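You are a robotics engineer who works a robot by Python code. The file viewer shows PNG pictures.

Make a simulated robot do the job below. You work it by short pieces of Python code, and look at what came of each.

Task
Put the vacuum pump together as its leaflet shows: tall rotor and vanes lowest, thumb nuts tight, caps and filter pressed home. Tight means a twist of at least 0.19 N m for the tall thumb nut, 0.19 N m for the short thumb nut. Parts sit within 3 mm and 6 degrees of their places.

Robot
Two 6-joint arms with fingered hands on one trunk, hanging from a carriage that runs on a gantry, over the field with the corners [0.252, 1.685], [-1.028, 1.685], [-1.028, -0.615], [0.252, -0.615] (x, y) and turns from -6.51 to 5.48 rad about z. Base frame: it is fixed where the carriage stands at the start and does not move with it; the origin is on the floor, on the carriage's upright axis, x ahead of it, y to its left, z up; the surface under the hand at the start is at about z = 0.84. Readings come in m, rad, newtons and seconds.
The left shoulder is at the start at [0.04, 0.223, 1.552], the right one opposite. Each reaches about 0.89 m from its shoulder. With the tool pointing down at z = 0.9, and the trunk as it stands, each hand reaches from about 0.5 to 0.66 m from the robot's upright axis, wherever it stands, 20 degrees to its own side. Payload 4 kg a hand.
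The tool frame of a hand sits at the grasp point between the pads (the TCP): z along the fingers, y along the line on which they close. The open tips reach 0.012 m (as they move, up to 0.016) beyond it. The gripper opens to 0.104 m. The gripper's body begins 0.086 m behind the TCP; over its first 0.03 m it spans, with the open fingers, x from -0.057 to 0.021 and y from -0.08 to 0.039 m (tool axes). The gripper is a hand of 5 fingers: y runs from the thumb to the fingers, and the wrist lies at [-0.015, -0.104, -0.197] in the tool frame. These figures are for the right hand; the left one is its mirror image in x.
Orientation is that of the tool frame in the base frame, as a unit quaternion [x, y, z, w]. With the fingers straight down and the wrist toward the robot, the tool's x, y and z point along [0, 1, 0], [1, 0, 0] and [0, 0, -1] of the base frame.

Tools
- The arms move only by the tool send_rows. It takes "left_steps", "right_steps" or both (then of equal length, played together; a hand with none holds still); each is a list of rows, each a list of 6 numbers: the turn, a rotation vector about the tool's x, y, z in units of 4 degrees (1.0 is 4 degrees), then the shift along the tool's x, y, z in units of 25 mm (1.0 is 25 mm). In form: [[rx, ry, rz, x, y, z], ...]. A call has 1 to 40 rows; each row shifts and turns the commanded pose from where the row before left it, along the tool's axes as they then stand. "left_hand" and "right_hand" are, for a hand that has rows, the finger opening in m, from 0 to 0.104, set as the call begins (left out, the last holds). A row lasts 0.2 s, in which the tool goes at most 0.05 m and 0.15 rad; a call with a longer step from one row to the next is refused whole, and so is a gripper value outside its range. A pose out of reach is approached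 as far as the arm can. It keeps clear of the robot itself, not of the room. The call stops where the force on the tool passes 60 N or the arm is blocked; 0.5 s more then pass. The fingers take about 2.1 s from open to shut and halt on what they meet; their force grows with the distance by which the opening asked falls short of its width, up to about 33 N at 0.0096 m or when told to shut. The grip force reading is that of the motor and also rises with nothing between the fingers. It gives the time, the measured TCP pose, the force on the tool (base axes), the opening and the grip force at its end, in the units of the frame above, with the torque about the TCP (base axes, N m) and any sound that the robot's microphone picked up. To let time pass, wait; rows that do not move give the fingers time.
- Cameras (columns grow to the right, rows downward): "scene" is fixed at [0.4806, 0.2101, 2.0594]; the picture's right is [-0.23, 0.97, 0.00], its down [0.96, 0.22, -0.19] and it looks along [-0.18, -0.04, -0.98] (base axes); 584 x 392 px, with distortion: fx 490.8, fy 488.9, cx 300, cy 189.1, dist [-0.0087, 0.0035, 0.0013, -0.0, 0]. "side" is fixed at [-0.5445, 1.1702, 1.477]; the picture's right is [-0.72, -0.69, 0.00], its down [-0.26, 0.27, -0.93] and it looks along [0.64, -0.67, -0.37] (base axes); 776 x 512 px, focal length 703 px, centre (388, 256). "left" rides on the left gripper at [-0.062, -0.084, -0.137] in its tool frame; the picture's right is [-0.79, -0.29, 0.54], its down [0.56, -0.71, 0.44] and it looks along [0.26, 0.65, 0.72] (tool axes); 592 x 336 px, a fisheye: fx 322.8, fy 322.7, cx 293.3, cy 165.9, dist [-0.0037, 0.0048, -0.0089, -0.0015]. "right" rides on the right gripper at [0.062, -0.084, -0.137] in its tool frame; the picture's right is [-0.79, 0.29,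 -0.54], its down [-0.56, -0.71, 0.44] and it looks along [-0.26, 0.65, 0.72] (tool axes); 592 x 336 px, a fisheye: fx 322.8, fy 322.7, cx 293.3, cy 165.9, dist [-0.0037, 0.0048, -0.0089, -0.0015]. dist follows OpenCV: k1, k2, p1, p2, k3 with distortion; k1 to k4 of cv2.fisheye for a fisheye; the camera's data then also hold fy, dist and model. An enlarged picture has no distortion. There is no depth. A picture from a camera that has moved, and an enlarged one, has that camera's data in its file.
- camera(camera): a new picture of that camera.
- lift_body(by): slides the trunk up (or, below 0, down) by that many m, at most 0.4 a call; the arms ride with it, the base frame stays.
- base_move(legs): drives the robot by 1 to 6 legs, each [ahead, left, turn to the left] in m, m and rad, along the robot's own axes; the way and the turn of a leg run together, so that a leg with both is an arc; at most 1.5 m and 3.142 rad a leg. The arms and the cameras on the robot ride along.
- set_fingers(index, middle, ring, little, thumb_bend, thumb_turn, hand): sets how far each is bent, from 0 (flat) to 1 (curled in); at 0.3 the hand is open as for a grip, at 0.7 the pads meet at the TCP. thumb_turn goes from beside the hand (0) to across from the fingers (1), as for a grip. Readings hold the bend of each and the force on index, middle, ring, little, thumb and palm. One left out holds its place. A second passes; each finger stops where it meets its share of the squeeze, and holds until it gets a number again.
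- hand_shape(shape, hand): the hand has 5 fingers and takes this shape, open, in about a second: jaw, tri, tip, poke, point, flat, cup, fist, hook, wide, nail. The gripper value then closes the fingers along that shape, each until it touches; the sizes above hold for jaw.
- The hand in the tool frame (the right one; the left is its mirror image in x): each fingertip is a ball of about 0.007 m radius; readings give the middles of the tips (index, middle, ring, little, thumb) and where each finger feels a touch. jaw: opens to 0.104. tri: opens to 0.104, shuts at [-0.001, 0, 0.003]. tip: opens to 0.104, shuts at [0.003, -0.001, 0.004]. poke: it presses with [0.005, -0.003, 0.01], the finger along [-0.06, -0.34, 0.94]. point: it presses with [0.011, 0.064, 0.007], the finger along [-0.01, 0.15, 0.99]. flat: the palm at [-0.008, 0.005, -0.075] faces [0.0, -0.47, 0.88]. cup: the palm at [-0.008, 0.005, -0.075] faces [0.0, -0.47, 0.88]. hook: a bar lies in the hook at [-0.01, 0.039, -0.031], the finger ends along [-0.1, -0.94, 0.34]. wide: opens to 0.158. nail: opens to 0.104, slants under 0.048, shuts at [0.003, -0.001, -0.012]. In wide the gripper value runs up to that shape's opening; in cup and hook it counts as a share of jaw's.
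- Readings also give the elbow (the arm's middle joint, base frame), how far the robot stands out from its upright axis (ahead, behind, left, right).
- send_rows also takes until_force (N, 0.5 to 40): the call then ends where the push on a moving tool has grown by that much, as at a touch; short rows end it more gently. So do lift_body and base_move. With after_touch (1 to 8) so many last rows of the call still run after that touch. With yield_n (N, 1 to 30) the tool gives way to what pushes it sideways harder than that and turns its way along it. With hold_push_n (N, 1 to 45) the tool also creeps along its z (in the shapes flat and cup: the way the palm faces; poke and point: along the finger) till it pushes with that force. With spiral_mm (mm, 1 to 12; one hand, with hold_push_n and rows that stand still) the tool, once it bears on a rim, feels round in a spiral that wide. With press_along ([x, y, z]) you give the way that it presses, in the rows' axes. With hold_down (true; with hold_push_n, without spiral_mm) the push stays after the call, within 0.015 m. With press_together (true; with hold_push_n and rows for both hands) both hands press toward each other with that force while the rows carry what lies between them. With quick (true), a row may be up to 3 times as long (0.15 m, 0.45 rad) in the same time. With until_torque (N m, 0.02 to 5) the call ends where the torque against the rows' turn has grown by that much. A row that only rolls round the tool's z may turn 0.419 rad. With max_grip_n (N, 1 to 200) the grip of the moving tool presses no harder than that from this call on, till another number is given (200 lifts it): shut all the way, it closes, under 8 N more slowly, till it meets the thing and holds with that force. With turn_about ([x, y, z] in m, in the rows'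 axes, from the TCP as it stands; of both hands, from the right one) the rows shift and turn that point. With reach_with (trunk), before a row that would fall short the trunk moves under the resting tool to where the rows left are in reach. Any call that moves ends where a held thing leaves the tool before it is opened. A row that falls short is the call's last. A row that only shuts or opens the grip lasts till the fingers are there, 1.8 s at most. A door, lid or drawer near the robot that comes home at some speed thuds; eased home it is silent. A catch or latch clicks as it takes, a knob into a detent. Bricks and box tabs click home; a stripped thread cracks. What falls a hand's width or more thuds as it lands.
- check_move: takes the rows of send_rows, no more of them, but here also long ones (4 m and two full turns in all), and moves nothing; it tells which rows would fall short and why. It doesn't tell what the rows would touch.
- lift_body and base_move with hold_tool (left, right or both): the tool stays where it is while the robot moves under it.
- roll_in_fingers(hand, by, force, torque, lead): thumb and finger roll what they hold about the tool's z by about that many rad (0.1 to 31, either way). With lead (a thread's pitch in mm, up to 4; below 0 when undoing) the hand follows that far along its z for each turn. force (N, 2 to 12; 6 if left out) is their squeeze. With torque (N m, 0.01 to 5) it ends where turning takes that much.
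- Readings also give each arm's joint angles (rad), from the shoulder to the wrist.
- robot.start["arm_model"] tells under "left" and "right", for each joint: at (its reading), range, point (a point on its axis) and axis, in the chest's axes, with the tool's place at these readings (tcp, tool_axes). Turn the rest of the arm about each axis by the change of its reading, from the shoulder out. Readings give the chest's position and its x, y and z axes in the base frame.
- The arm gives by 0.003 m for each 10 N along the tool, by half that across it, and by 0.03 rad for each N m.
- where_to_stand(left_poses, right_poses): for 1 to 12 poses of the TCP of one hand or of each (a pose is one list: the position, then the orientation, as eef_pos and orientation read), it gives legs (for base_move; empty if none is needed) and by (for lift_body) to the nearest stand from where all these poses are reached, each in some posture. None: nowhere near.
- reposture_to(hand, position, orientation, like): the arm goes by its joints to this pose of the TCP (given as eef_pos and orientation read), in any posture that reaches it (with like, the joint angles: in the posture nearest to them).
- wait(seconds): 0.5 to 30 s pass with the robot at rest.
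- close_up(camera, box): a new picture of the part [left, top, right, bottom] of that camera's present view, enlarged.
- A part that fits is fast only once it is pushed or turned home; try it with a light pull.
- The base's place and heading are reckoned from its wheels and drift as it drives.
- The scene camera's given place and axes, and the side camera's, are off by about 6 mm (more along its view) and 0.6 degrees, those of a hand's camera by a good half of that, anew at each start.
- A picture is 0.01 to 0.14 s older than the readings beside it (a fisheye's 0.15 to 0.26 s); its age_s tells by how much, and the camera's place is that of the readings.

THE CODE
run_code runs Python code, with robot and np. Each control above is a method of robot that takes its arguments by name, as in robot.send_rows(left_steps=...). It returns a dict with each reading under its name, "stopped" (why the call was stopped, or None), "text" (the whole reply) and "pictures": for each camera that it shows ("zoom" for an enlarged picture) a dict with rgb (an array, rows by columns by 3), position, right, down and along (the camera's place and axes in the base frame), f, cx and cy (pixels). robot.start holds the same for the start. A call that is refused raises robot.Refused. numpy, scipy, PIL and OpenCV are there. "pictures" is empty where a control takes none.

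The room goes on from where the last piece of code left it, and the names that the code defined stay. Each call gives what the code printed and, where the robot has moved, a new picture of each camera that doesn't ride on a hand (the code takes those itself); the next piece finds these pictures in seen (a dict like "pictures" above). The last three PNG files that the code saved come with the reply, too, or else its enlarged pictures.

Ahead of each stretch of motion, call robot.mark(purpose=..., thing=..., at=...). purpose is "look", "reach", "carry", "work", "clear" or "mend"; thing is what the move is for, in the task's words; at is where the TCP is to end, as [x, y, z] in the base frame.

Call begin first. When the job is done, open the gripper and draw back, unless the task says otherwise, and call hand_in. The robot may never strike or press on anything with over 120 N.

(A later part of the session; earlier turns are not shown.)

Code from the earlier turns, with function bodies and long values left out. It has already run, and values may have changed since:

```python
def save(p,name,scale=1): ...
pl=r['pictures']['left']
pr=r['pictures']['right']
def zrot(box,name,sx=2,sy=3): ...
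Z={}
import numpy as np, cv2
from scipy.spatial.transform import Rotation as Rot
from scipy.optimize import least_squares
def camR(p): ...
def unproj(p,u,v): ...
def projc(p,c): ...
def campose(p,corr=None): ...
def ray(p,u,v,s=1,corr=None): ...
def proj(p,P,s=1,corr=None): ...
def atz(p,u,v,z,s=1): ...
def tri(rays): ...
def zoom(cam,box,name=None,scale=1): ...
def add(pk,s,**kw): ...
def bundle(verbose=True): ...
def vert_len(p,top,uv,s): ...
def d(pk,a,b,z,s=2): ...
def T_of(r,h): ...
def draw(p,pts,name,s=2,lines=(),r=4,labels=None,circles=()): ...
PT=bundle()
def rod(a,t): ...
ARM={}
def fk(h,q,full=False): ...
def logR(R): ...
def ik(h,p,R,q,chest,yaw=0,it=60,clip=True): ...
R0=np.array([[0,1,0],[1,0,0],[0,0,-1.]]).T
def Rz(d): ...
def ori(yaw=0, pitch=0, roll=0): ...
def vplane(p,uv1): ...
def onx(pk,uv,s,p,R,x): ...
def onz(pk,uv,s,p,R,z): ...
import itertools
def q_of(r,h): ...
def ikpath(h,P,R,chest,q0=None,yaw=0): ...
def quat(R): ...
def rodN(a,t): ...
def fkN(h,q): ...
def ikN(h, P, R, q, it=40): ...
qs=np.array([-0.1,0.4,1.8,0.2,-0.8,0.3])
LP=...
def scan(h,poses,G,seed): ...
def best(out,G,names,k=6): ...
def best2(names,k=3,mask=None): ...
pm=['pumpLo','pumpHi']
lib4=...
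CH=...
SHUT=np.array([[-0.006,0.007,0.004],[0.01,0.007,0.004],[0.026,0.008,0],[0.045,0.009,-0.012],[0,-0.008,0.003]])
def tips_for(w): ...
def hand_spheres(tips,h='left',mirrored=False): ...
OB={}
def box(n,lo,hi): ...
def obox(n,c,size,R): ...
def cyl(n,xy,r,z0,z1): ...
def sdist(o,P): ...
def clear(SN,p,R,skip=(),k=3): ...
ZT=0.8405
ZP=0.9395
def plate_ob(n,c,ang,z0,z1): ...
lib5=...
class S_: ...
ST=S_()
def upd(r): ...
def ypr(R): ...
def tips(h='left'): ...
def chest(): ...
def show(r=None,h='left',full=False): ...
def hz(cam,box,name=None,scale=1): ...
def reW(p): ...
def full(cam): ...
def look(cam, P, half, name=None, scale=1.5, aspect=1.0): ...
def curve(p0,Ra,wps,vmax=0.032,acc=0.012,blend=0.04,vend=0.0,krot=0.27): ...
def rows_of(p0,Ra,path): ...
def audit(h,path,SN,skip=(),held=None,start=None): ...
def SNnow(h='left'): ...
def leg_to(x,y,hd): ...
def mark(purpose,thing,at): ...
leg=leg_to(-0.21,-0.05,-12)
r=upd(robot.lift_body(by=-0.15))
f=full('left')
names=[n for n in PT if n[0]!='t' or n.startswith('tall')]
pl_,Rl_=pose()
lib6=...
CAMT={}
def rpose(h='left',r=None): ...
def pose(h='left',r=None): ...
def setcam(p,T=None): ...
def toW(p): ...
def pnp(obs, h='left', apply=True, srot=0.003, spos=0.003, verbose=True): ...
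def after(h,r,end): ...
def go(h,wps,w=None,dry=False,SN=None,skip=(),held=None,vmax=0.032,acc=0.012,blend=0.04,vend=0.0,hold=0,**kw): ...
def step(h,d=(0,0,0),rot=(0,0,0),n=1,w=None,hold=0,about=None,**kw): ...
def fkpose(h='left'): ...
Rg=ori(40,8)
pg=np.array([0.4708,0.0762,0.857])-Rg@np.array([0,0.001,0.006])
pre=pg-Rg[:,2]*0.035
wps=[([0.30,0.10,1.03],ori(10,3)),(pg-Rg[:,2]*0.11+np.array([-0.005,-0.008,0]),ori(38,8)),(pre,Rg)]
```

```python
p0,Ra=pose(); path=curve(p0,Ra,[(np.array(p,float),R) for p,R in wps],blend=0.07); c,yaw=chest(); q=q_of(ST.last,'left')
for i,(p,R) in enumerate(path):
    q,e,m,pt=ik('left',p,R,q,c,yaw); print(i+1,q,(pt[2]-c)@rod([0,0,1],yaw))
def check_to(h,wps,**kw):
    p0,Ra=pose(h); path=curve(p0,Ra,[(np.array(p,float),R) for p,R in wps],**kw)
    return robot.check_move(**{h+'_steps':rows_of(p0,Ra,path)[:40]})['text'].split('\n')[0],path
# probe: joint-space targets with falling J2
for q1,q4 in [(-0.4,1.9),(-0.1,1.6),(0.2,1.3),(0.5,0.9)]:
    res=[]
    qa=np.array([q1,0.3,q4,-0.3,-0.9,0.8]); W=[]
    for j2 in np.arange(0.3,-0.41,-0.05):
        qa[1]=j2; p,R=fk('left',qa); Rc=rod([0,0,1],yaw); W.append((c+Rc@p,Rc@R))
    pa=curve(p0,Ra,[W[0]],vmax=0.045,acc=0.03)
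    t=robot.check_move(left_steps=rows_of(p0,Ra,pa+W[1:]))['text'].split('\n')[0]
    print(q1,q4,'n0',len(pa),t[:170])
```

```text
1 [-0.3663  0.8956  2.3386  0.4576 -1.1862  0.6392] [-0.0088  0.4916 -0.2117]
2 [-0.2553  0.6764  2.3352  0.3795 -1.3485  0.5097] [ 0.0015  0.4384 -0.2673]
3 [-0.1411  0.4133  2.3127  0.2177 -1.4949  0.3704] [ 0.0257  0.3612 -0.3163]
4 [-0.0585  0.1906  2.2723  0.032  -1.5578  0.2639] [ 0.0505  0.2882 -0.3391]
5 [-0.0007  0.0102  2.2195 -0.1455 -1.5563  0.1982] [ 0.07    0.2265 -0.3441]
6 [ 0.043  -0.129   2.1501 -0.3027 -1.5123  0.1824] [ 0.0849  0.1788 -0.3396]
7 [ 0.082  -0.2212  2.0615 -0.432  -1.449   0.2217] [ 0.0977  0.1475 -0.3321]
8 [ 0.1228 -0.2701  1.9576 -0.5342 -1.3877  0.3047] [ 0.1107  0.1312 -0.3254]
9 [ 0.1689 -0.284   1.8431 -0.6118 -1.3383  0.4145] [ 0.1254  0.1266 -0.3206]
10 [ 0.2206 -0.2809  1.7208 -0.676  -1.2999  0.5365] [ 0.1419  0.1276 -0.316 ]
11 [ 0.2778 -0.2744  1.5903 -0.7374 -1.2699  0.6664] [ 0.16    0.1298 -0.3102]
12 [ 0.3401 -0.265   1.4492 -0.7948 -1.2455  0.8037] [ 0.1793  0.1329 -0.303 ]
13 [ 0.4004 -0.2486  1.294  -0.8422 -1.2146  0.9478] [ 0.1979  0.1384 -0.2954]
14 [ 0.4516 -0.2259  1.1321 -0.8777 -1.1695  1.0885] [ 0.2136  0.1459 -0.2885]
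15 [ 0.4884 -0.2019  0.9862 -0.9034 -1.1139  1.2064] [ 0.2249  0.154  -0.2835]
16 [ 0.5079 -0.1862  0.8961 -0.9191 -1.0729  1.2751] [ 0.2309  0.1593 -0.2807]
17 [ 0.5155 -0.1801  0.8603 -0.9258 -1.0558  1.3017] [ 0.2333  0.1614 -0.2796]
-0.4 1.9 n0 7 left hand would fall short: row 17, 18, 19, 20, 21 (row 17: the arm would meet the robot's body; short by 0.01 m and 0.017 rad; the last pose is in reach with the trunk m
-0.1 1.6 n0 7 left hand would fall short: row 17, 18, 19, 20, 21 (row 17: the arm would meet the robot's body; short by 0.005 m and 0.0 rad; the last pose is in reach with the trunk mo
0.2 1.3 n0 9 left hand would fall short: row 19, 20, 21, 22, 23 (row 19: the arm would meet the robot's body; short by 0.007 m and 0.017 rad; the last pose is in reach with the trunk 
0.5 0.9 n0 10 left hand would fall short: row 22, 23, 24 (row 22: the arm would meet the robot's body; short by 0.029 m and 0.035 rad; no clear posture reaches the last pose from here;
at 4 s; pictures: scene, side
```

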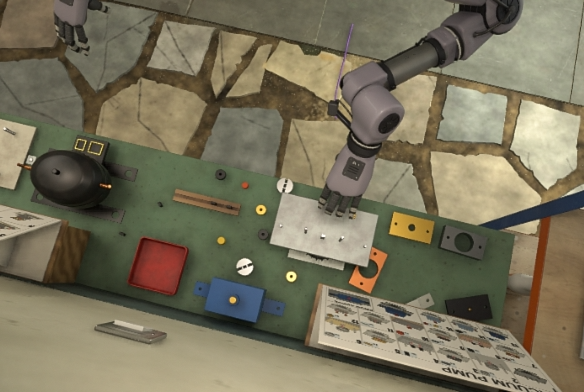

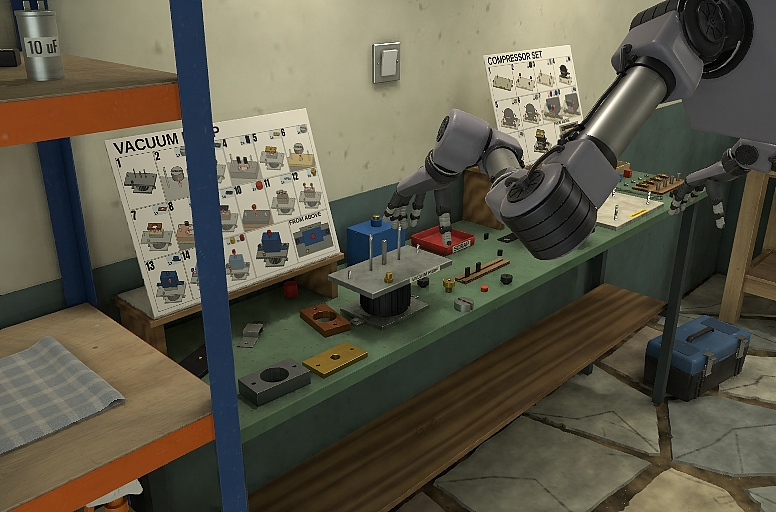

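```python
for h in ARM: ARM[h]['rng'][1,0]=-0.17
LP['rotT']=(pg,Rg); LP['rotThi']=(pg-Rg[:,2]*0.12,Rg)
G=np.array(list(itertools.product(np.arange(-0.36,-0.11,0.04),np.arange(-0.40,0.21,0.04),[-36,-24,-12,0],[1.32,1.36,1.40,1.45])))
out=scan('left',LP,G,qs)
m14=np.abs(G[:,3]-1.40)<1e-6
best2(pm+['rotT','rotThi'],mask=m14&(G[:,2]==-12))
best2(pm+['grey','greyhi'],mask=m14&(G[:,2]==-12),k=2)
best2(pm+['vT2','vT2hi','brass','brasshi','rotS','rotShi','orange'])
best2(pm+['vT2','vT2hi','brass','brasshi','rotS','rotShi'])
best2(pm+['vSA','vSB','vSBhi'])
best2(pm+['black','blackD','vcap','brk'])
```

```text
['pumpLo', 'pumpHi', 'rotT', 'rotThi']
   [ -0.24  -0.24 -12.     1.4 ] 0.32 {'rotT': 0.32, 'pumpLo': 0.58, 'pumpHi': 0.34, 'vT2': 0.23, 'vT2hi': 0.24, 'rotS': 0.35, 'vcap': 0.39, 'rotShi': 0.17, 'vSA': 0.12, 'brasshi': 0.22, 'rotThi': 0.33}
   [ -0.24  -0.28 -12.     1.4 ] 0.31 {'rotT': 0.36, 'pumpLo': 0.49, 'pumpHi': 0.31, 'vT2': 0.34, 'vT2hi': 0.37, 'rotS': 0.45, 'vcap': 0.51, 'rotShi': 0.19, 'vSA': 0.2, 'rotThi': 0.41}
   [ -0.24  -0.32 -12.     1.4 ] 0.29 {'rotT': 0.32, 'pumpLo': 0.42, 'pumpHi': 0.29, 'vT2': 0.44, 'vT2hi': 0.49, 'rotS': 0.51, 'vcap': 0.62, 'rotShi': 0.22, 'vSA': 0.29, 'vSB': 0.09, 'vSBhi': 0.07, 'rotThi': 0.49}
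['pumpLo', 'pumpHi', 'grey', 'greyhi']
   [ -0.24  -0.   -12.     1.4 ] 0.29 {'pumpLo': 0.29, 'pumpHi': 0.42, 'grey': 0.33, 'brass': 0.53, 'orange': 0.47, 'brk': 0.22, 'greyhi': 0.32, 'brasshi': 0.36}
   [ -0.28  -0.   -12.     1.4 ] 0.28 {'pumpLo': 0.29, 'pumpHi': 0.41, 'grey': 0.28, 'brass': 0.53, 'orange': 0.19, 'greyhi': 0.37, 'brasshi': 0.51}
['pumpLo', 'pumpHi', 'vT2', 'vT2hi', 'brass', 'brasshi', 'rotS', 'rotShi', 'orange']
   [ -0.32   0.12 -36.     1.45] 0.04 {'pumpLo': 0.54, 'pumpHi': 0.58, 'grey': 0.14, 'vT2': 0.06, 'brass': 0.39, 'rotS': 0.11, 'orange': 0.31, 'vcap': 0.06, 'rotShi': 0.1, 'brasshi': 0.06, 'rotThi': 0.21}
   [-0.12 -0.28  0.    1.36] 0.04 {'rotT': 0.18, 'pumpLo': 0.51, 'pumpHi': 0.19, 'vT2': 0.06, 'brass': 0.16, 'rotS': 0.25, 'orange': 0.2, 'vcap': 0.3, 'rotShi': 0.14, 'brasshi': 0.26, 'rotThi': 0.15}
   [ -0.32  -0.   -24.     1.4 ] -0.03 {'pumpLo': 0.6, 'pumpHi': 0.58, 'grey': 0.17, 'brass': 0.36, 'rotS': 0.1, 'orange': 0.15, 'vcap': 0.05, 'rotShi': 0.09, 'rotThi': 0.16}
['pumpLo', 'pumpHi', 'vT2', 'vT2hi', 'brass', 'brasshi', 'rotS', 'rotShi']
   [ -0.32  -0.08 -24.     1.45] 0.15 {'pumpLo': 0.7, 'pumpHi': 0.53, 'vT2': 0.16, 'vT2hi': 0.15, 'brass': 0.19, 'rotS': 0.24, 'vcap': 0.22, 'rotShi': 0.21, 'brasshi': 0.23, 'rotThi': 0.28}
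   [ -0.36  -0.08 -24.     1.4 ] 0.14 {'pumpLo': 0.72, 'pumpHi': 0.53, 'vT2': 0.19, 'vT2hi': 0.19, 'brass': 0.24, 'rotS': 0.27, 'vcap': 0.26, 'rotShi': 0.14, 'brasshi': 0.25, 'rotThi': 0.3}
   [ -0.36   0.08 -36.     1.45] 0.14 {'pumpLo': 0.65, 'pumpHi': 0.57, 'grey': 0.13, 'vT2': 0.15, 'vT2hi': 0.14, 'brass': 0.31, 'rotS': 0.2, 'vcap': 0.17, 'rotShi': 0.14, 'greyhi': 0.1, 'brasshi': 0.14}
['pumpLo', 'pumpHi', 'vSA', 'vSB', 'vSBhi']
   [ -0.28  -0.4  -12.     1.32] 0.23 {'rotT': 0.21, 'pumpLo': 0.33, 'pumpHi': 0.24, 'vT2': 0.7, 'vT2hi': 0.66, 'rotS': 0.44, 'vcap': 0.6, 'rotShi': 0.19, 'vSA': 0.5, 'vSB': 0.23, 'vSBhi': 0.24, 'rotThi': 0.58}
   [ -0.28  -0.4  -12.     1.36] 0.23 {'pumpLo': 0.29, 'pumpHi': 0.23, 'vT2': 0.65, 'vT2hi': 0.73, 'rotS': 0.55, 'vcap': 0.63, 'rotShi': 0.29, 'vSA': 0.47, 'vSB': 0.23, 'vSBhi': 0.24, 'rotThi': 0.54}
   [ -0.24  -0.4  -12.     1.36] 0.22 {'rotT': 0.37, 'pumpLo': 0.32, 'pumpHi': 0.24, 'vT2': 0.7, 'vT2hi': 0.65, 'rotS': 0.51, 'vcap': 0.6, 'rotShi': 0.26, 'vSA': 0.49, 'vSB': 0.22, 'vSBhi': 0.23, 'rotThi': 0.67}
['pumpLo', 'pumpHi', 'black', 'blackD', 'vcap', 'brk']
   [ -0.36   0.12 -36.     1.32] 0.08 {'pumpLo': 0.63, 'pumpHi': 0.37, 'vT2': 0.08, 'vT2hi': 0.07, 'rotS': 0.07, 'orange': 0.46, 'black': 0.21, 'vcap': 0.08, 'brk': 0.38, 'blackD': 0.12, 'rotThi': 0.24}
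   [ -0.28   0.08 -36.     1.4 ] 0.04 {'rotT': 0.25, 'pumpLo': 0.65, 'pumpHi': 0.13, 'brass': 0.17, 'rotS': 0.11, 'orange': 0.55, 'black': 0.18, 'brk': 0.46, 'blackD': 0.1, 'rotThi': 0.22}
   [ -0.36   0.16 -36.     1.36] 0.03 {'pumpLo': 0.53, 'pumpHi': 0.4, 'grey': 0.09, 'brass': 0.4, 'rotS': 0.09, 'orange': 0.42, 'black': 0.22, 'brk': 0.34, 'blackD': 0.1}
at 4 s; pictures: none, as the robot has not moved
```

```python
ST.tw=np.array([0.001,0.0015,0.0015])
def base(x,y,hd,**kw):
    r=upd(robot.base_move(legs=[leg_to(x,y,hd)],**kw)); ST.cur={}; show(r); print('  chest',chest()); return r
base(-0.24,-0.24,-12)
wps=[(pg-Rg[:,2]*0.135+np.array([-0.012,-0.01,0]),ori(36,8)),(pre,Rg)]
go('left',wps,w=0.052,dry='check',blend=0.07)
go('left',wps,w=0.07,dry=True,blend=0.07)
```

```text
t 6.2 stop None | p [0.223  0.0524 1.0403] ypr [-12.02   0.07   0.09] F [-0.3, -0.3, 0.0] M [0.0, 0.01, -0.02] w 0.1033 ff [0.1, 0.1, 0.1, 0.0, 0.0, 0.0]
  chest (array([-0.2396, -0.238 ,  1.4044]), np.float64(-0.20982921734594562))
rows 16 ik err 0.0000 margin 0.19 dq 0.15 |q6| 0.92 clear [(7.2, 'blue', 'iT', 15), (20.8, 'rotT', 'tT', 15), (32.5, 'bnip', 'i1', 15), (35.3, 'plate', 'l1', 14)] arm (135.2, 'sstudR', 'arm')
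every row is in reach
left fingertips at the last pose, as now bent (base frame): [[0.516, 0.098, 0.9], [0.503, 0.115, 0.9], [0.489, 0.131, 0.904], [0.469, 0.145, 0.921], [0.42, 0.032, 0.885]]
rows 16 ik err 0.0000 margin 0.19 dq 0.15 |q6| 0.92 clear [(-0.1, 'blue', 'iT', 15), (27.1, 'rotT', 'tT', 15), (28.7, 'bnip', 'i1', 15), (38.8, 'plate', 'l1', 14)] arm (135.2, 'sstudR', 'arm')
at 6 s; pictures: scene, side
```

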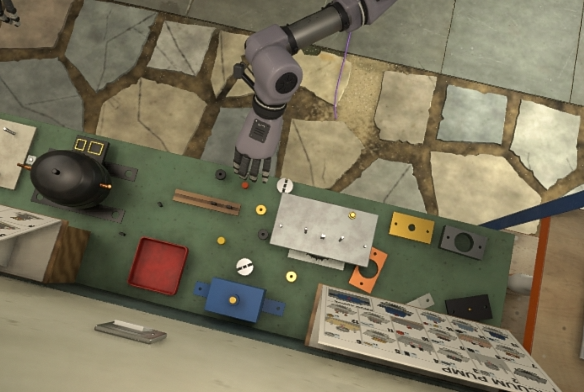

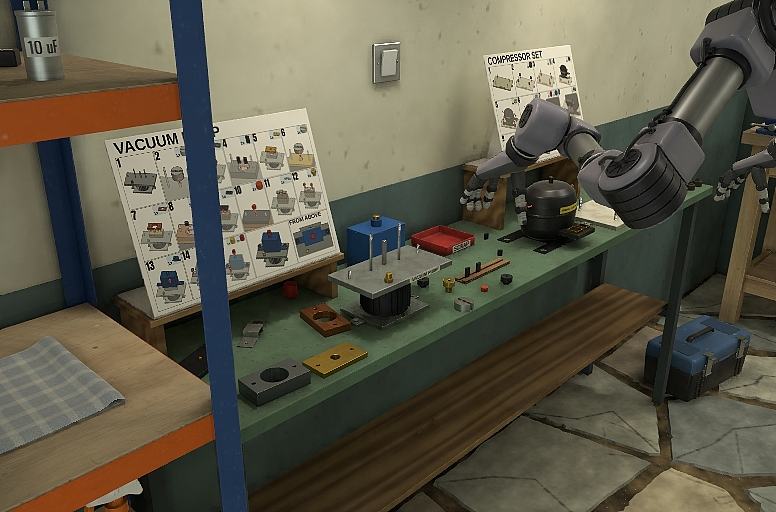

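```python
Z['c10']=zoom('scene',[385,200,495,274]); Z['c11']=zoom('scene',[398,270,498,337])
mark('reach','tall rotor',pg)
wps=[(pg-Rg[:,2]*0.135+np.array([-0.012,-0.01,0]),ori(36,8)),(pre+np.array([-0.003,0,0]),Rg)]
go('left',wps,w=0.052,blend=0.07); print(tips(),fkpose()[0])
P1=hz('left',[230,120,450,336],'a.png',2)
p_,R_=pose(); draw(P1,[PT[n] for n in names],'a.png',2,r=3,circles=[(p_+R_@t,0.007) for t in tips()[[0,1,4]]])
```

```text
t 10.0 stop None | p [0.4626 0.0695 0.8962] ypr [39.94  7.75  0.2 ] F [-0.6, -0.2, -0.1] M [0.02, 0.0, 0.02] w 0.0521 ff [0.0, 0.0, 0.0, 0.0, 0.0, 0.0]
  extra {"left joints allow a turn about the tool's z of": [1.745, -0.698]}
  reading-aim mm [-0.1 -2.4 -1.3] deg [-0.    0.32 -0.03]
[[-0.0094  0.0333  0.0046]
 [ 0.0099  0.0331  0.0039]
 [ 0.0296  0.034   0.    ]
 [ 0.0497  0.0339 -0.0127]
 [-0.0006 -0.0332  0.0034]] [0.4614 0.0704 0.8966]
at 10 s; pictures: scene, side, a.png
```

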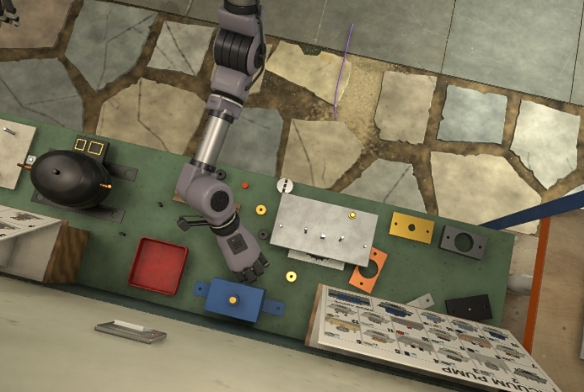

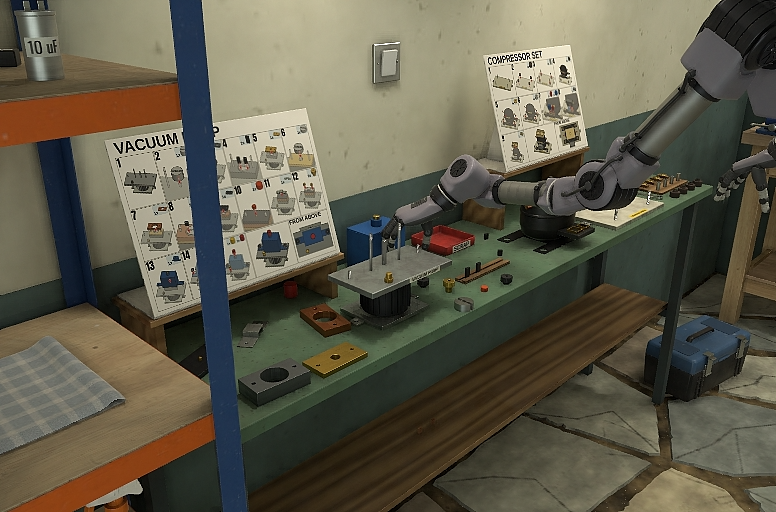

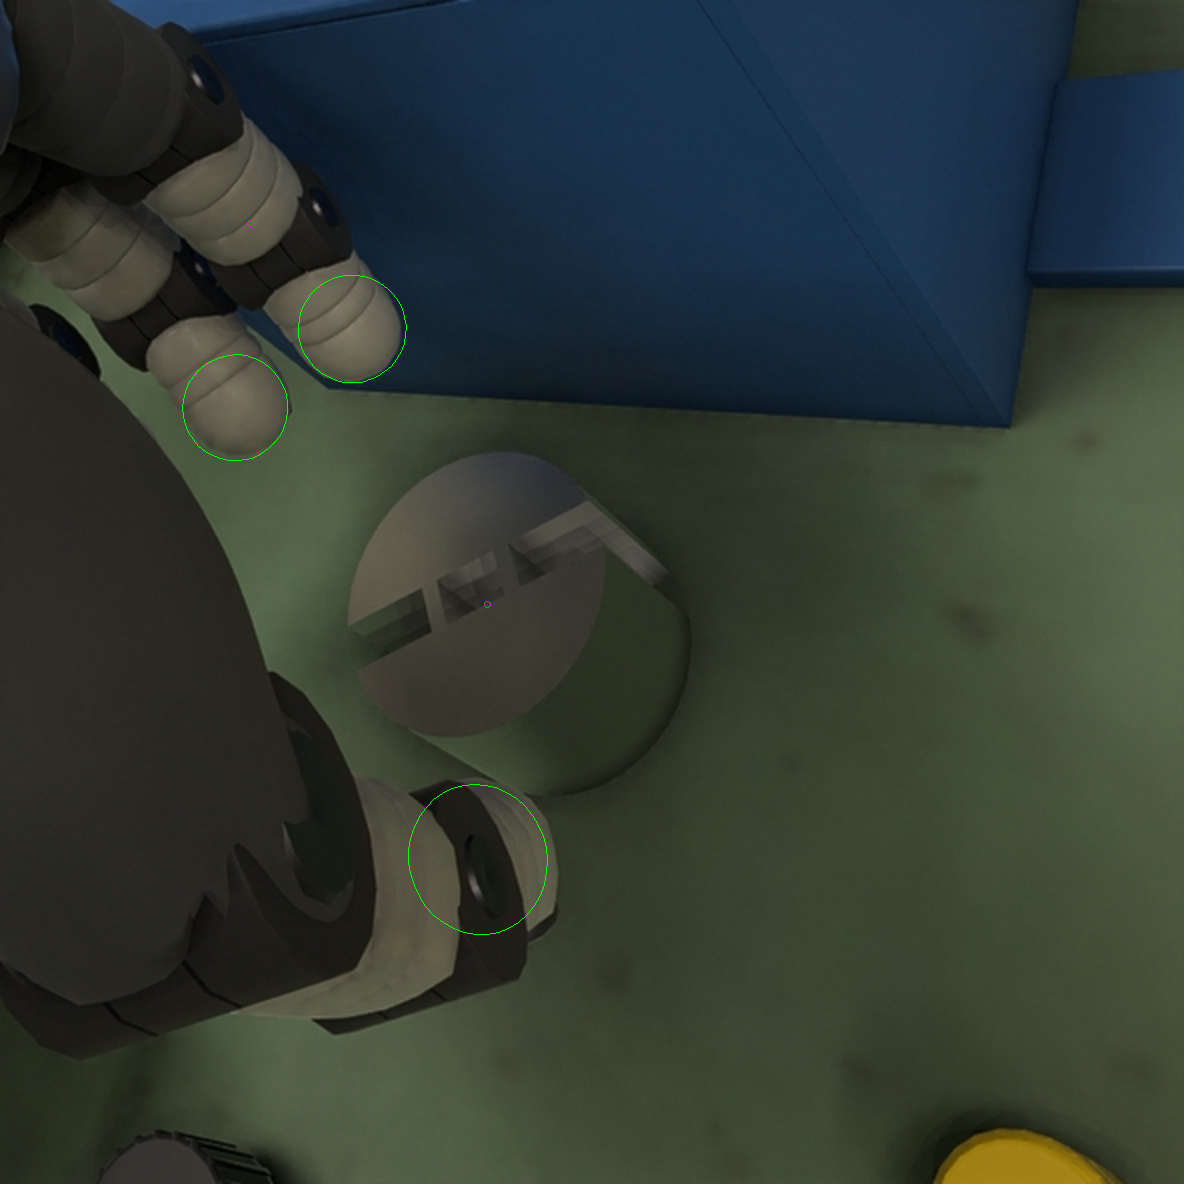

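```python
def tips_for(w):
    t=w/0.104; return np.array([s+(c[3]-s)*t for c,s in zip(CH,SHUT)])
P2=hz('left',[290,60,592,336]); draw(P2,[PT[n] for n in names],'a.png',2,r=3)
```

```text
at 10 s; pictures: a.png
```

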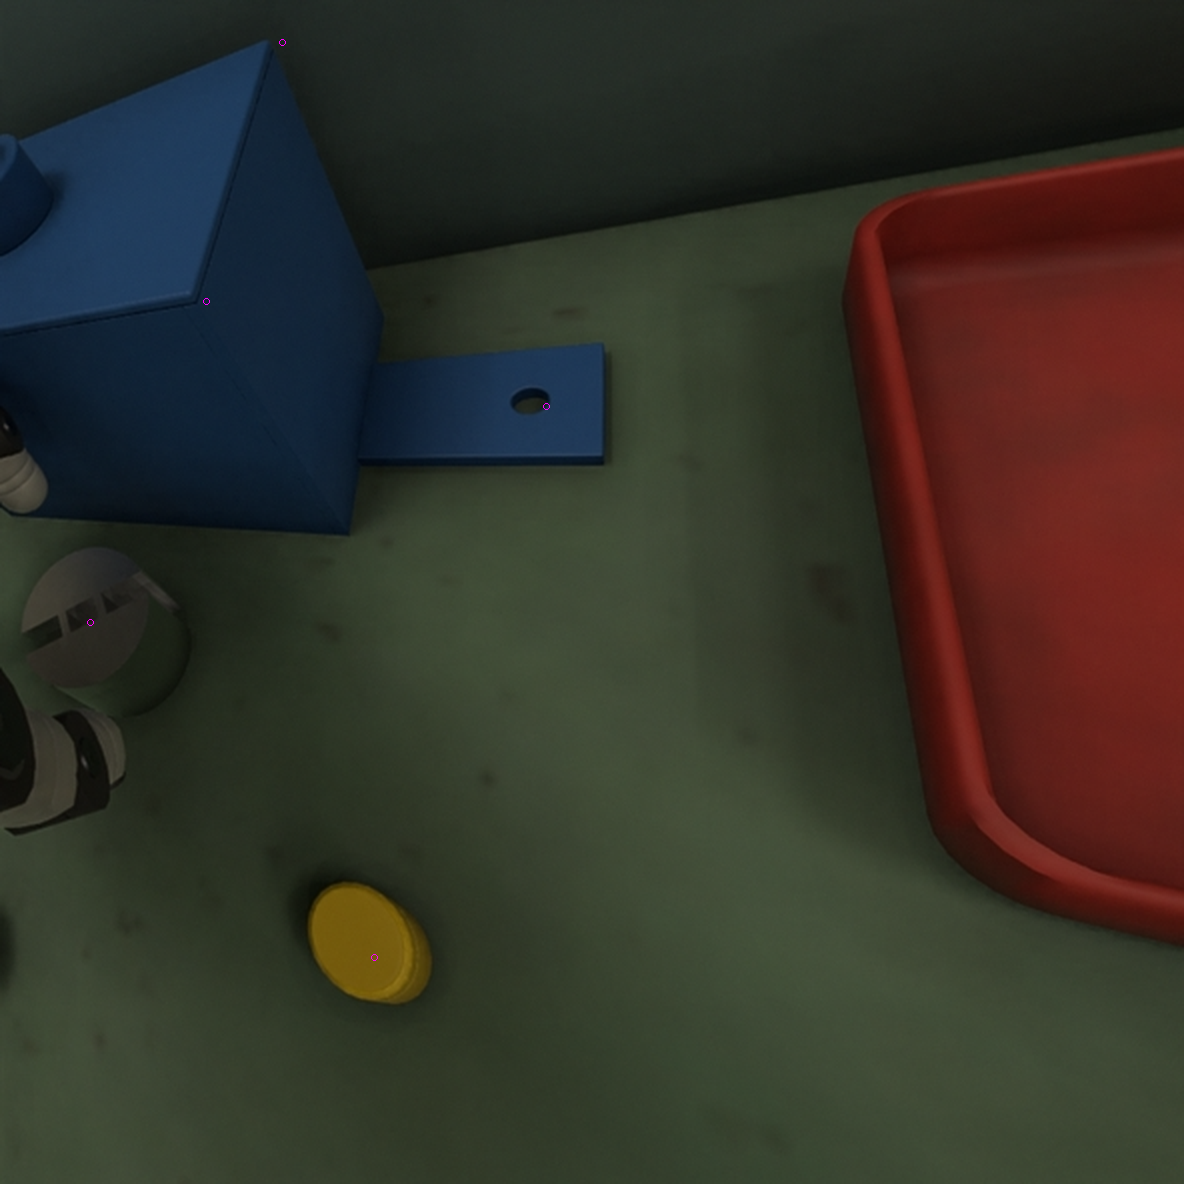

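```python
PT['bLFb']=np.r_[PT['bLF'][:2],ZT]; PT['bRFb']=np.r_[PT['bRF'][:2],ZT]
pnp([(P1,2,dict(rotT=(476,588),bLFb=(330,388),bRFb=(1011,428))),(P2,2,dict(bRF=(197,295),bRB=(269,41),bhR=(531,401),ycap=(360,940)))],srot=0.005)
Rg=ori(40,7); pg=np.array([0.4708,0.0762,0.856])-Rg@np.array([0,0.0015,0.004])
go('left',[(pg-Rg[:,2]*0.015,Rg),(pg,Rg)],dry=True,skip=[],vmax=0.012)
print(pg, clear(SNnow(),pg,Rg,k=4))
```

```text
pnp shift mm [-1.52 -2.49 -0.45] deg [-0.3   0.08 -0.23] vs reading [-1.4 -0.1  0.8] [-0.3  -0.24 -0.2 ] [('rotT', 0.5), ('bLFb', 0.22), ('bRFb', 0.18), ('bRF', 0.36), ('bRB', 0.44), ('bhR', 0.17), ('ycap', 0.12)]
rows 5 ik err 0.0000 margin 0.32 dq 0.07 |q6| 0.78 clear [(2.8, 'blue', 'iT', 4), (3.0, 'rotT', 'i2', 4), (3.9, 'table', 'tT', 4), (32.1, 'plate', 'l1', 0)] arm (109.8, 'plate', 'arm')
[0.4693 0.0749 0.8598] [(2.8, 'blue', 'iT'), (3.0, 'rotT', 'i2'), (3.9, 'table', 'tT'), (25.5, 'plate', 'palm')]
at 10 s; pictures: none, as the robot has not moved
```

```python
r=go('left',[(pg-Rg[:,2]*0.015,Rg),(pg,Rg)],vmax=0.012,until_force=5)
if r['stopped'] is None:
    r=step('left',d=Rg@np.array([0,0.001,0]),w=0.030,max_grip_n=16); print(tips(),r['left_finger_force'])
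    P1=hz('left',[225,150,375,300],'a.png',2)
```

```text
t 11.9 stop None | p [0.4705 0.0754 0.8595] ypr [39.94  7.35  0.27] F [-0.7, 0.6, -0.2] M [0.04, -0.05, 0.0] w 0.0519 ff [0.9, 0.1, 0.0, 0.1, 0.0, 0.0]
  extra {'left_touch': [[-0.0162, 0.0496, -0.0346], None, None, None, None], "left joints allow a turn about the tool's z of": [1.396, -0.349]}
  reading-aim mm [ 1.2  0.5 -0.3] deg [ 0.42 -0.1  -0.03]
t 12.5 stop None | p [0.4703 0.0771 0.8594] ypr [39.93  7.4   0.42] F [0.4, 0.1, 0.4] M [0.0, -0.01, 0.03] w 0.0377 ff [0.8, 0.6, 0.0, 0.0, 1.4, 0.1]
  extra {'left_touch': [[-0.0053, 0.019, 0.0025], [0.0079, 0.0193, 0.0027], None, None, [-0.0001, -0.02, 0.0033]], "left joints allow a turn about the tool's z of": [1.396, -0.349]}
  reading-aim mm [ 0.3  1.5 -0.5] deg [ 0.58 -0.04 -0.02]
[[-0.0083  0.025   0.004 ]
 [ 0.01    0.0251  0.0037]
 [ 0.0279  0.0245 -0.0004]
 [ 0.0487  0.027  -0.0128]
 [-0.0001 -0.0277  0.003 ]] 10.5
at 12 s; pictures: scene, side, a.png
```

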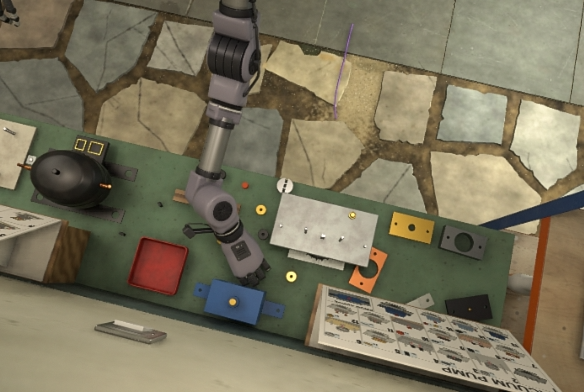

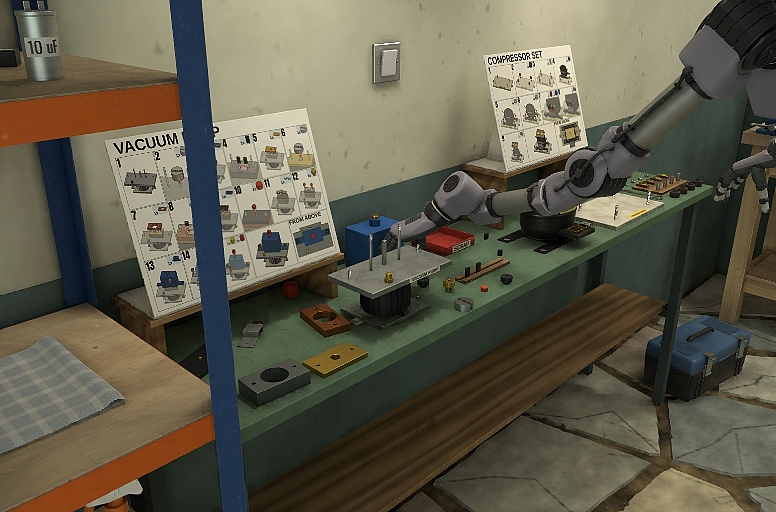

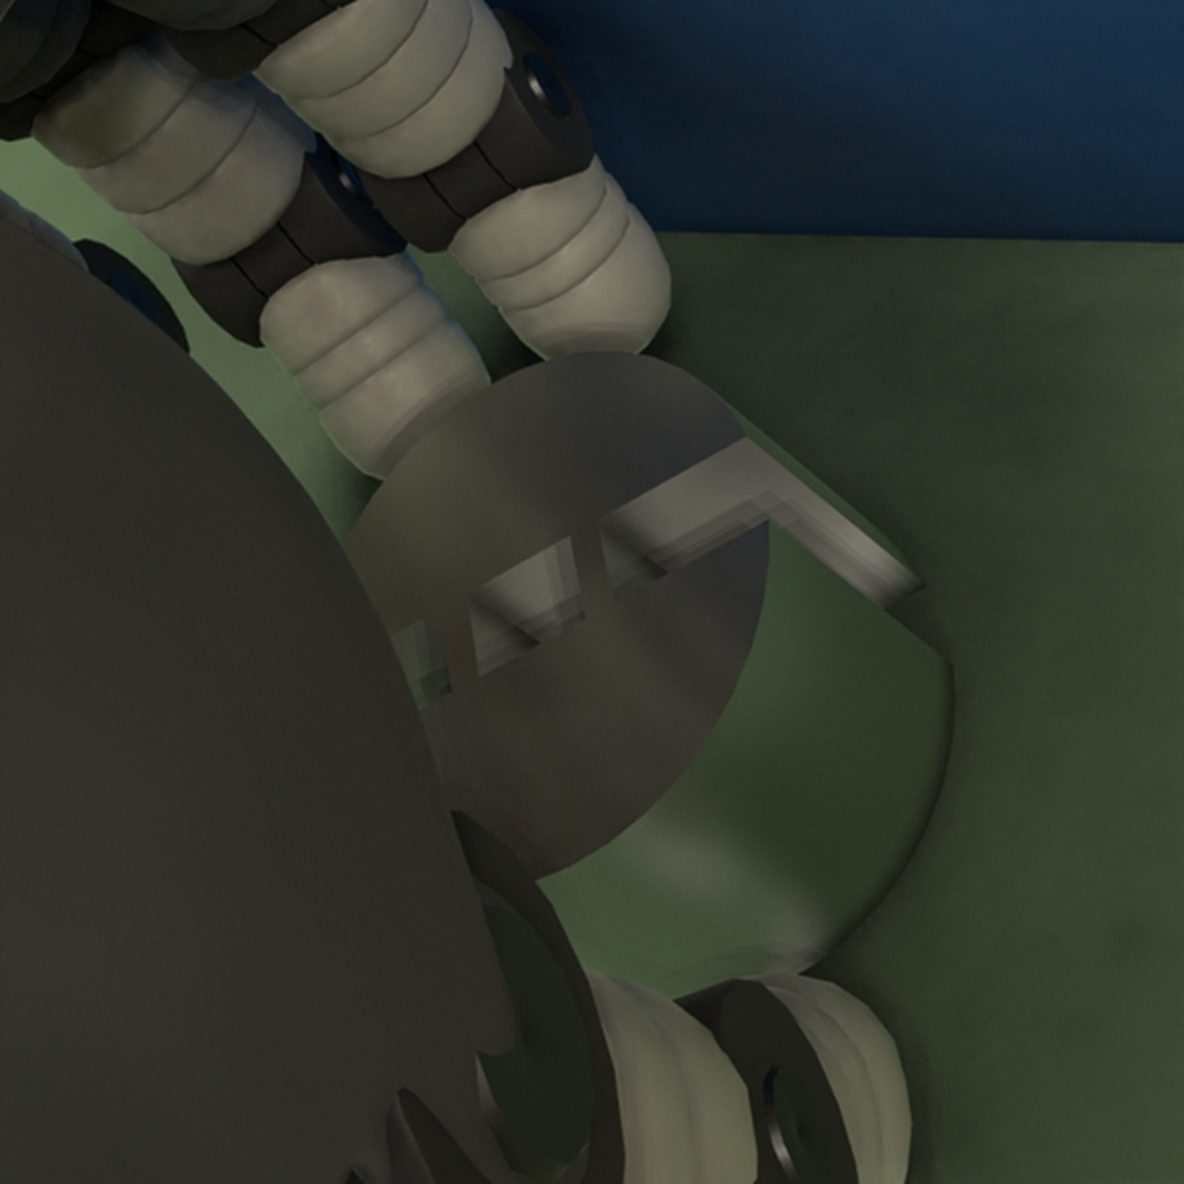

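```python
lib4=lib4.replace("if Lb>0.9*La or k==4:","if Lb>0.995*La or k==4:").replace("np.linspace(0,1.75,36)","np.linspace(0,1.75,71)")
lib4=lib4.replace("d=p-c[0]; p[2]=c[0][2]+np.sqrt(L*L-d[0]**2-d[1]**2); out.append(p)","out.append(p)").replace("OB={}\n","OB=globals().get('OB',{})\n")
open('lib4.py','w').write(lib4); exec(lib4)
S,N=hand_spheres(tips_for(0.052)); print(S[[N.index(x) for x in('i1','i2','m1','m2')]])
lib7=r'''
def fitobj(T0,pts=(),circ=(),lines=(),sil=(),spos=(0.004,0.004,0.004),srot=(0.05,0.05,0.1),verbose=True):
    # pts: (pic,s,xyz_obj,uv); circ: (pic,s,centre_obj,r,[uv]); lines: (pic,s,A,B,[uv]); sil: (pic,s,centre_obj,r,[uv]) upright cylinder outline
    p0,Ra=T0
    def res(x,fr=False):
        p=p0+x[:3]; R=Rot.from_rotvec(x[3:]).as_matrix()@Ra; out=[];er=[]
        def loc(pic,s,uv): o,d=ray(pic,*uv,s); return R.T@(o-p),R.T@d
        for pic,s,A,uv in pts:
            o,d=loc(pic,s,uv); e=np.cross(np.array(A)-o,d); out.extend(e); er.append(np.linalg.norm(e))
        for pic,s,c,r,uvs in circ:
            for uv in uvs:
                o,d=loc(pic,s,uv); q=o+d*(c[2]-o[2])/d[2]-np.array(c); n=q/np.linalg.norm(q); t=np.cross([0,0,1],n); m=np.cross(t,d); m/=np.linalg.norm(m)
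                e=(np.linalg.norm(q)-r)*abs(n@m); out.append(e); er.append(e)
        for pic,s,A,B,uvs in lines:
            for uv in uvs:
                o,d=loc(pic,s,uv); m=np.cross(np.array(B)-np.array(A),d); m/=np.linalg.norm(m); e=(np.array(A)-o)@m; out.append(e); er.append(e)
        for pic,s,c,r,uvs in sil:
            for uv in uvs:
                o,d=loc(pic,s,uv); m=np.cross([0,0,1],d); m/=np.linalg.norm(m); e=abs((np.array(c)-o)@m)-r; out.append(e); er.append(e)
        out=list(np.array(out)/0.0002)+list(x[:3]/np.array(spos))+list(x[3:]/np.array(srot))
        return ((p,R),er) if fr else np.array(out)
    sol=least_squares(res,np.zeros(6),loss='soft_l1',f_scale=2,x_scale=0.001); T,er=res(sol.x,True)
    sd=np.sqrt(np.diag(np.linalg.inv(sol.jac.T@sol.jac)))
    if verbose: print('fit p',T[0],'rot deg',np.round(np.degrees(logR(T[1])),2),'sd',np.round(1000*sd[:3],2),np.round(np.degrees(sd[3:]),2),'res',np.round(1000*np.array(er),1))
    return T
def inhand(T,h='left'):
    p,R=pose(h); return R.T@(T[0]-p),R.T@T[1]
def objnow(G,h='left'):
    p,R=pose(h); return p+R@G[0],R@G[1]
def hand_for(G,p,R):
    Rh=R@G[1].T; return np.array(p)-Rh@G[0],Rh
def circle(c,r,n=48):
    t=np.linspace(0,2*np.pi,n); return np.array(c)+r*np.stack([np.cos(t),np.sin(t),0*t],1)
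def rect(a,b,z,c=(0,0)): return np.array([[-a,-b,z],[a,-b,z],[a,b,z],[-a,b,z],[-a,-b,z]])+np.array([c[0],c[1],0])
def boxl(a,b,z0,z1,c=(0,0)): 
    A,B=rect(a,b,z0,c),rect(a,b,z1,c); return [A,B]+[np.array([A[i],B[i]]) for i in range(4)]
def place(T,Ls): return [T[0]+np.array(L)@T[1].T for L in Ls]
def rotor_model(H): return [circle([0,0,0],0.0201),circle([0,0,H],0.0201),rect(0.0033,0.0045,H),rect(0.0035,0.0064,H,(0,0.0133)),rect(0.0035,0.0064,H,(0,-0.0133))]
def held_spheres(G,pts,r): return np.array([[*(G[0]+G[1]@np.array(q)),r] for q in pts])
PUMP=boxl(0.003,0.004,ZP,PT['shaft'][2],PT['shaft'][:2])+[circle([*PT[n][:2],z],0.003) for n in('tallL','tallR') for z in(ZP,PT[n][2]-0.001)]+[circle([*PT[n][:2],ZP],0.003) for n in('shortL','shortR')]+[np.array([PT[n] for n in('cLB','cLF','cRF','cRB','cLB')])]
'''
open('lib7.py','w').write(lib7); exec(lib7)
H=0.0253
T=fitobj((np.array([0.4708,0.0762,ZT]),Rz(34.8)),pts=[(P1,2,(0.0033,0.0045,H),(469,595)),(P1,2,(0.0033,-0.0045,H),(571,535)),(P1,2,(-0.0033,-0.0045,H),(584,617)),(P1,2,(-0.0033,0.0045,H),(479,675)),(P1,2,(0.0035,-0.0198,H),(747,436)),(P1,2,(-0.0035,-0.0198,H),(769,520)),(P1,2,(0.0035,-0.0198,0),(925,584))],
  circ=[(P1,2,(0,0,H),0.0201,[(600,351),(490,384),(383,480),(737,697),(640,815),(545,877)]),(P1,2,(0,0,0),0.0201,[(955,710),(920,840),(830,955)])],spos=(0.004,0.004,0.001),srot=(0.02,0.02,0.1))
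G1=inhand(T); draw(P1,[],'a.png',1.5,lines=place(T,rotor_model(H)))
OB.pop('rotT')
pp,Rp=hand_for(G1,[0.3658,0.2398,0.9907+0.007],np.eye(3)); print(pp,ypr(Rp))
p_,R_=pose()
wps=[(p_+np.array([-0.006,-0.002,0.02]),R_),(p_+np.array([-0.03,0.0,0.13]),R_),([0.41,0.14,1.065],Rz(-18)@R_),(pp+[0,0,0.05],Rp),(pp,Rp)]
hs=held_spheres(G1,[(0.015*np.cos(a),0.015*np.sin(a),0.005) for a in np.linspace(0,6.28,9)],0.005)
go('left',wps,dry='check',held=hs,skip=['table'],blend=[0.015,0.05,0.05,0.025])
```

```text
[[-0.0102  0.0436 -0.0358  0.0105]
 [-0.0092  0.0397 -0.0098  0.009 ]
 [ 0.009   0.0497 -0.0366  0.0105]
 [ 0.0096  0.0422 -0.0079  0.009 ]]
fit p [0.471  0.077  0.8415] rot deg [-0.25  0.55 34.85] sd [0.25 0.35 0.42] [0.35 0.39 0.51] res [ 0.1  0.3  0.   0.1  0.1  0.2  0.1 -0.1  0.   0.1  0.3 -0.2 -0.1  0.1  0.1  0.2]
[0.364  0.2392 1.0161] [5.1476 7.5982 0.0178]
rows 16 ik err 0.0000 margin 0.33 dq 0.17 |q6| 0.80 clear [(-1.6, 'blue', 'i1', 0), (10.4, 'shaft', 'held', 15), (15.2, 'studL', 'rT', 15), (17.0, 'studR', 'held', 14)] arm (114.0, 'sstudR', 'arm')
every row is in reach
left fingertips at the last pose, as now bent (base frame): [[0.39, 0.233, 1.015], [0.388, 0.251, 1.015], [0.386, 0.268, 1.019], [0.384, 0.289, 1.031], [0.338, 0.236, 1.009]]
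at 12 s; pictures: scene, side, a.png
```

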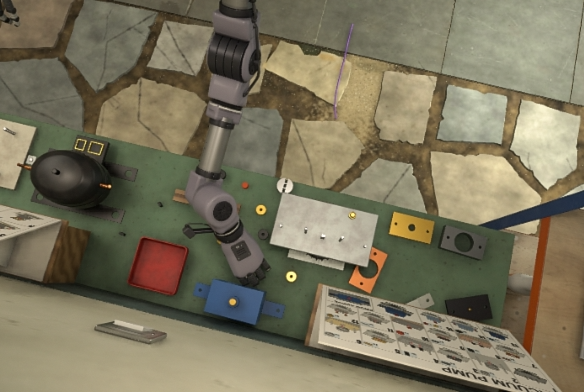

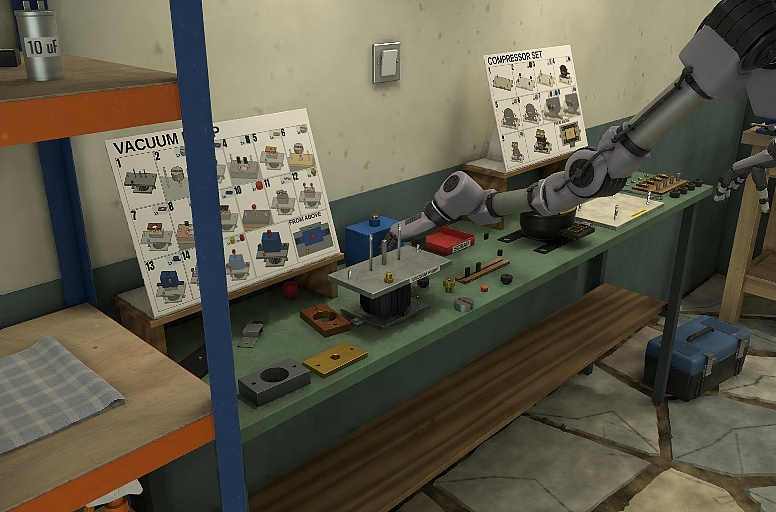

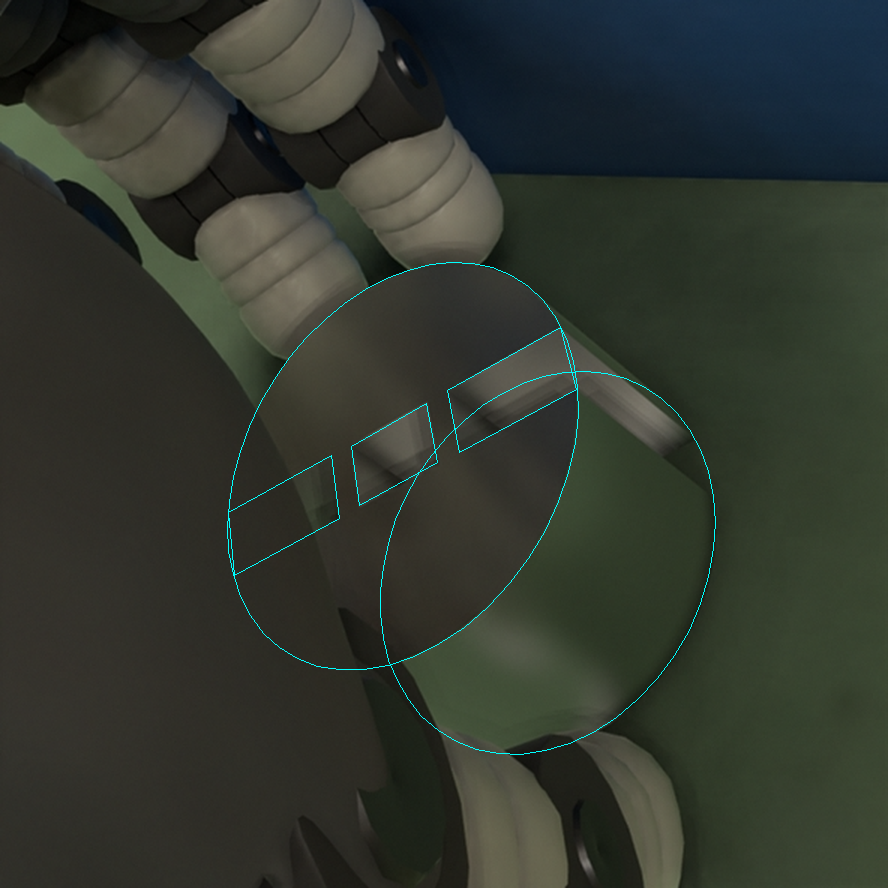

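```python
r=upd(robot.wait(seconds=0.5)); show(r); print(r['left_finger_force'],tips())
```

```text
t 13.0 stop None | p [0.4699 0.0771 0.8591] ypr [39.93  7.4   0.42] F [0.4, -0.2, -0.3] M [0.01, -0.03, -0.03] w 0.0352 ff [7.5, 3.6, 0.0, 0.0, 11.2, 0.1]
  extra {'left_mean force': [-0.28, -0.51, 0.22], 'left_touch': [[-0.0066, 0.021, 0.004], [0.0088, 0.0208, 0.0034], None, None, [0.0007, -0.0173, 0.003]], 'right_mean force': [0.01, 0.35, 0.18]}
16.4 [[-0.0083  0.025   0.004 ]
 [ 0.0096  0.0264  0.0035]
 [ 0.0284  0.0222 -0.001 ]
 [ 0.049   0.0221 -0.0115]
 [ 0.0004 -0.0225  0.0017]]
at 13 s; pictures: scene, side
```

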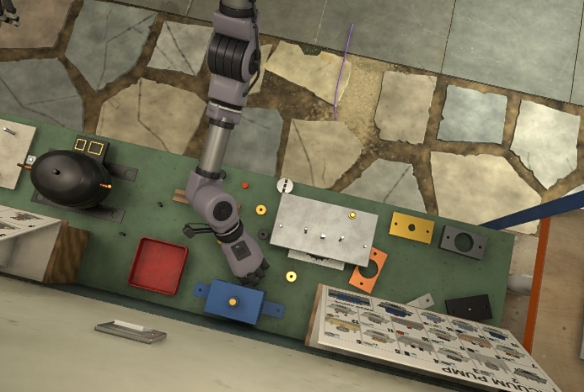

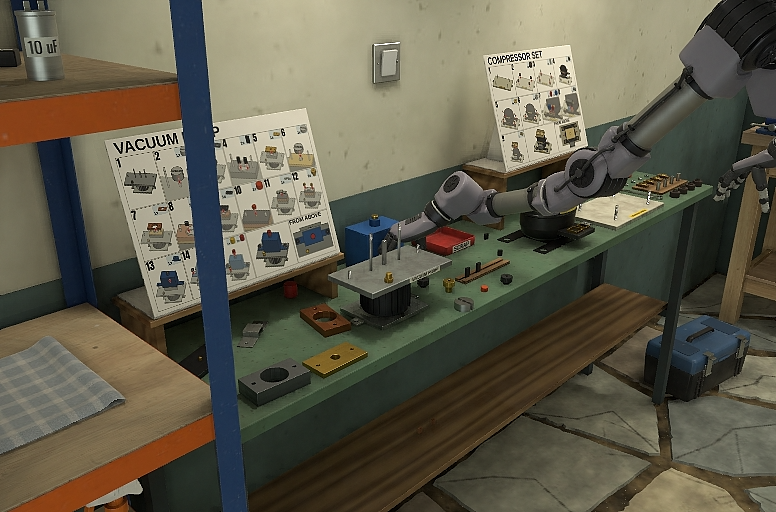

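```python
mark('carry','tall rotor',pp+[0,0,-0.056])
wps[-1]=(pp+[-0.001,0,0.003],Rp)
go('left',wps,blend=[0.015,0.05,0.05,0.025]); print(tips())
P1=hz('left',[225,150,400,325],'a.png',2)
P2=look('side',np.array([0.3658,0.24,0.995]),65,'b.png',1.5,aspect=0.66)
```

```text
t 17.0 stop None | p [0.3632 0.2383 1.0197] ypr [5.35 7.56 0.22] F [-0.6, -0.1, -2.4] M [-0.01, 0.01, -0.02] w 0.0331 ff [5.5, 3.4, 0.1, 0.1, 8.6, 0.0]
  extra {'left_touch': [[-0.0058, 0.0206, 0.0035], [0.0091, 0.0195, 0.0032], None, None, [-0.0001, -0.0176, 0.0031]], "left joints allow a turn about the tool's z of": [1.745, -2.793]}
  reading-aim mm [ 0.2 -0.9  0.6] deg [0.19 0.06 0.22]
[[-0.0085  0.0243  0.0044]
 [ 0.0105  0.025   0.0051]
 [ 0.0276  0.0186  0.0006]
 [ 0.0466  0.0197 -0.0124]
 [-0.001  -0.024   0.0026]]
at 17 s; pictures: scene, side, a.png, b.png
```

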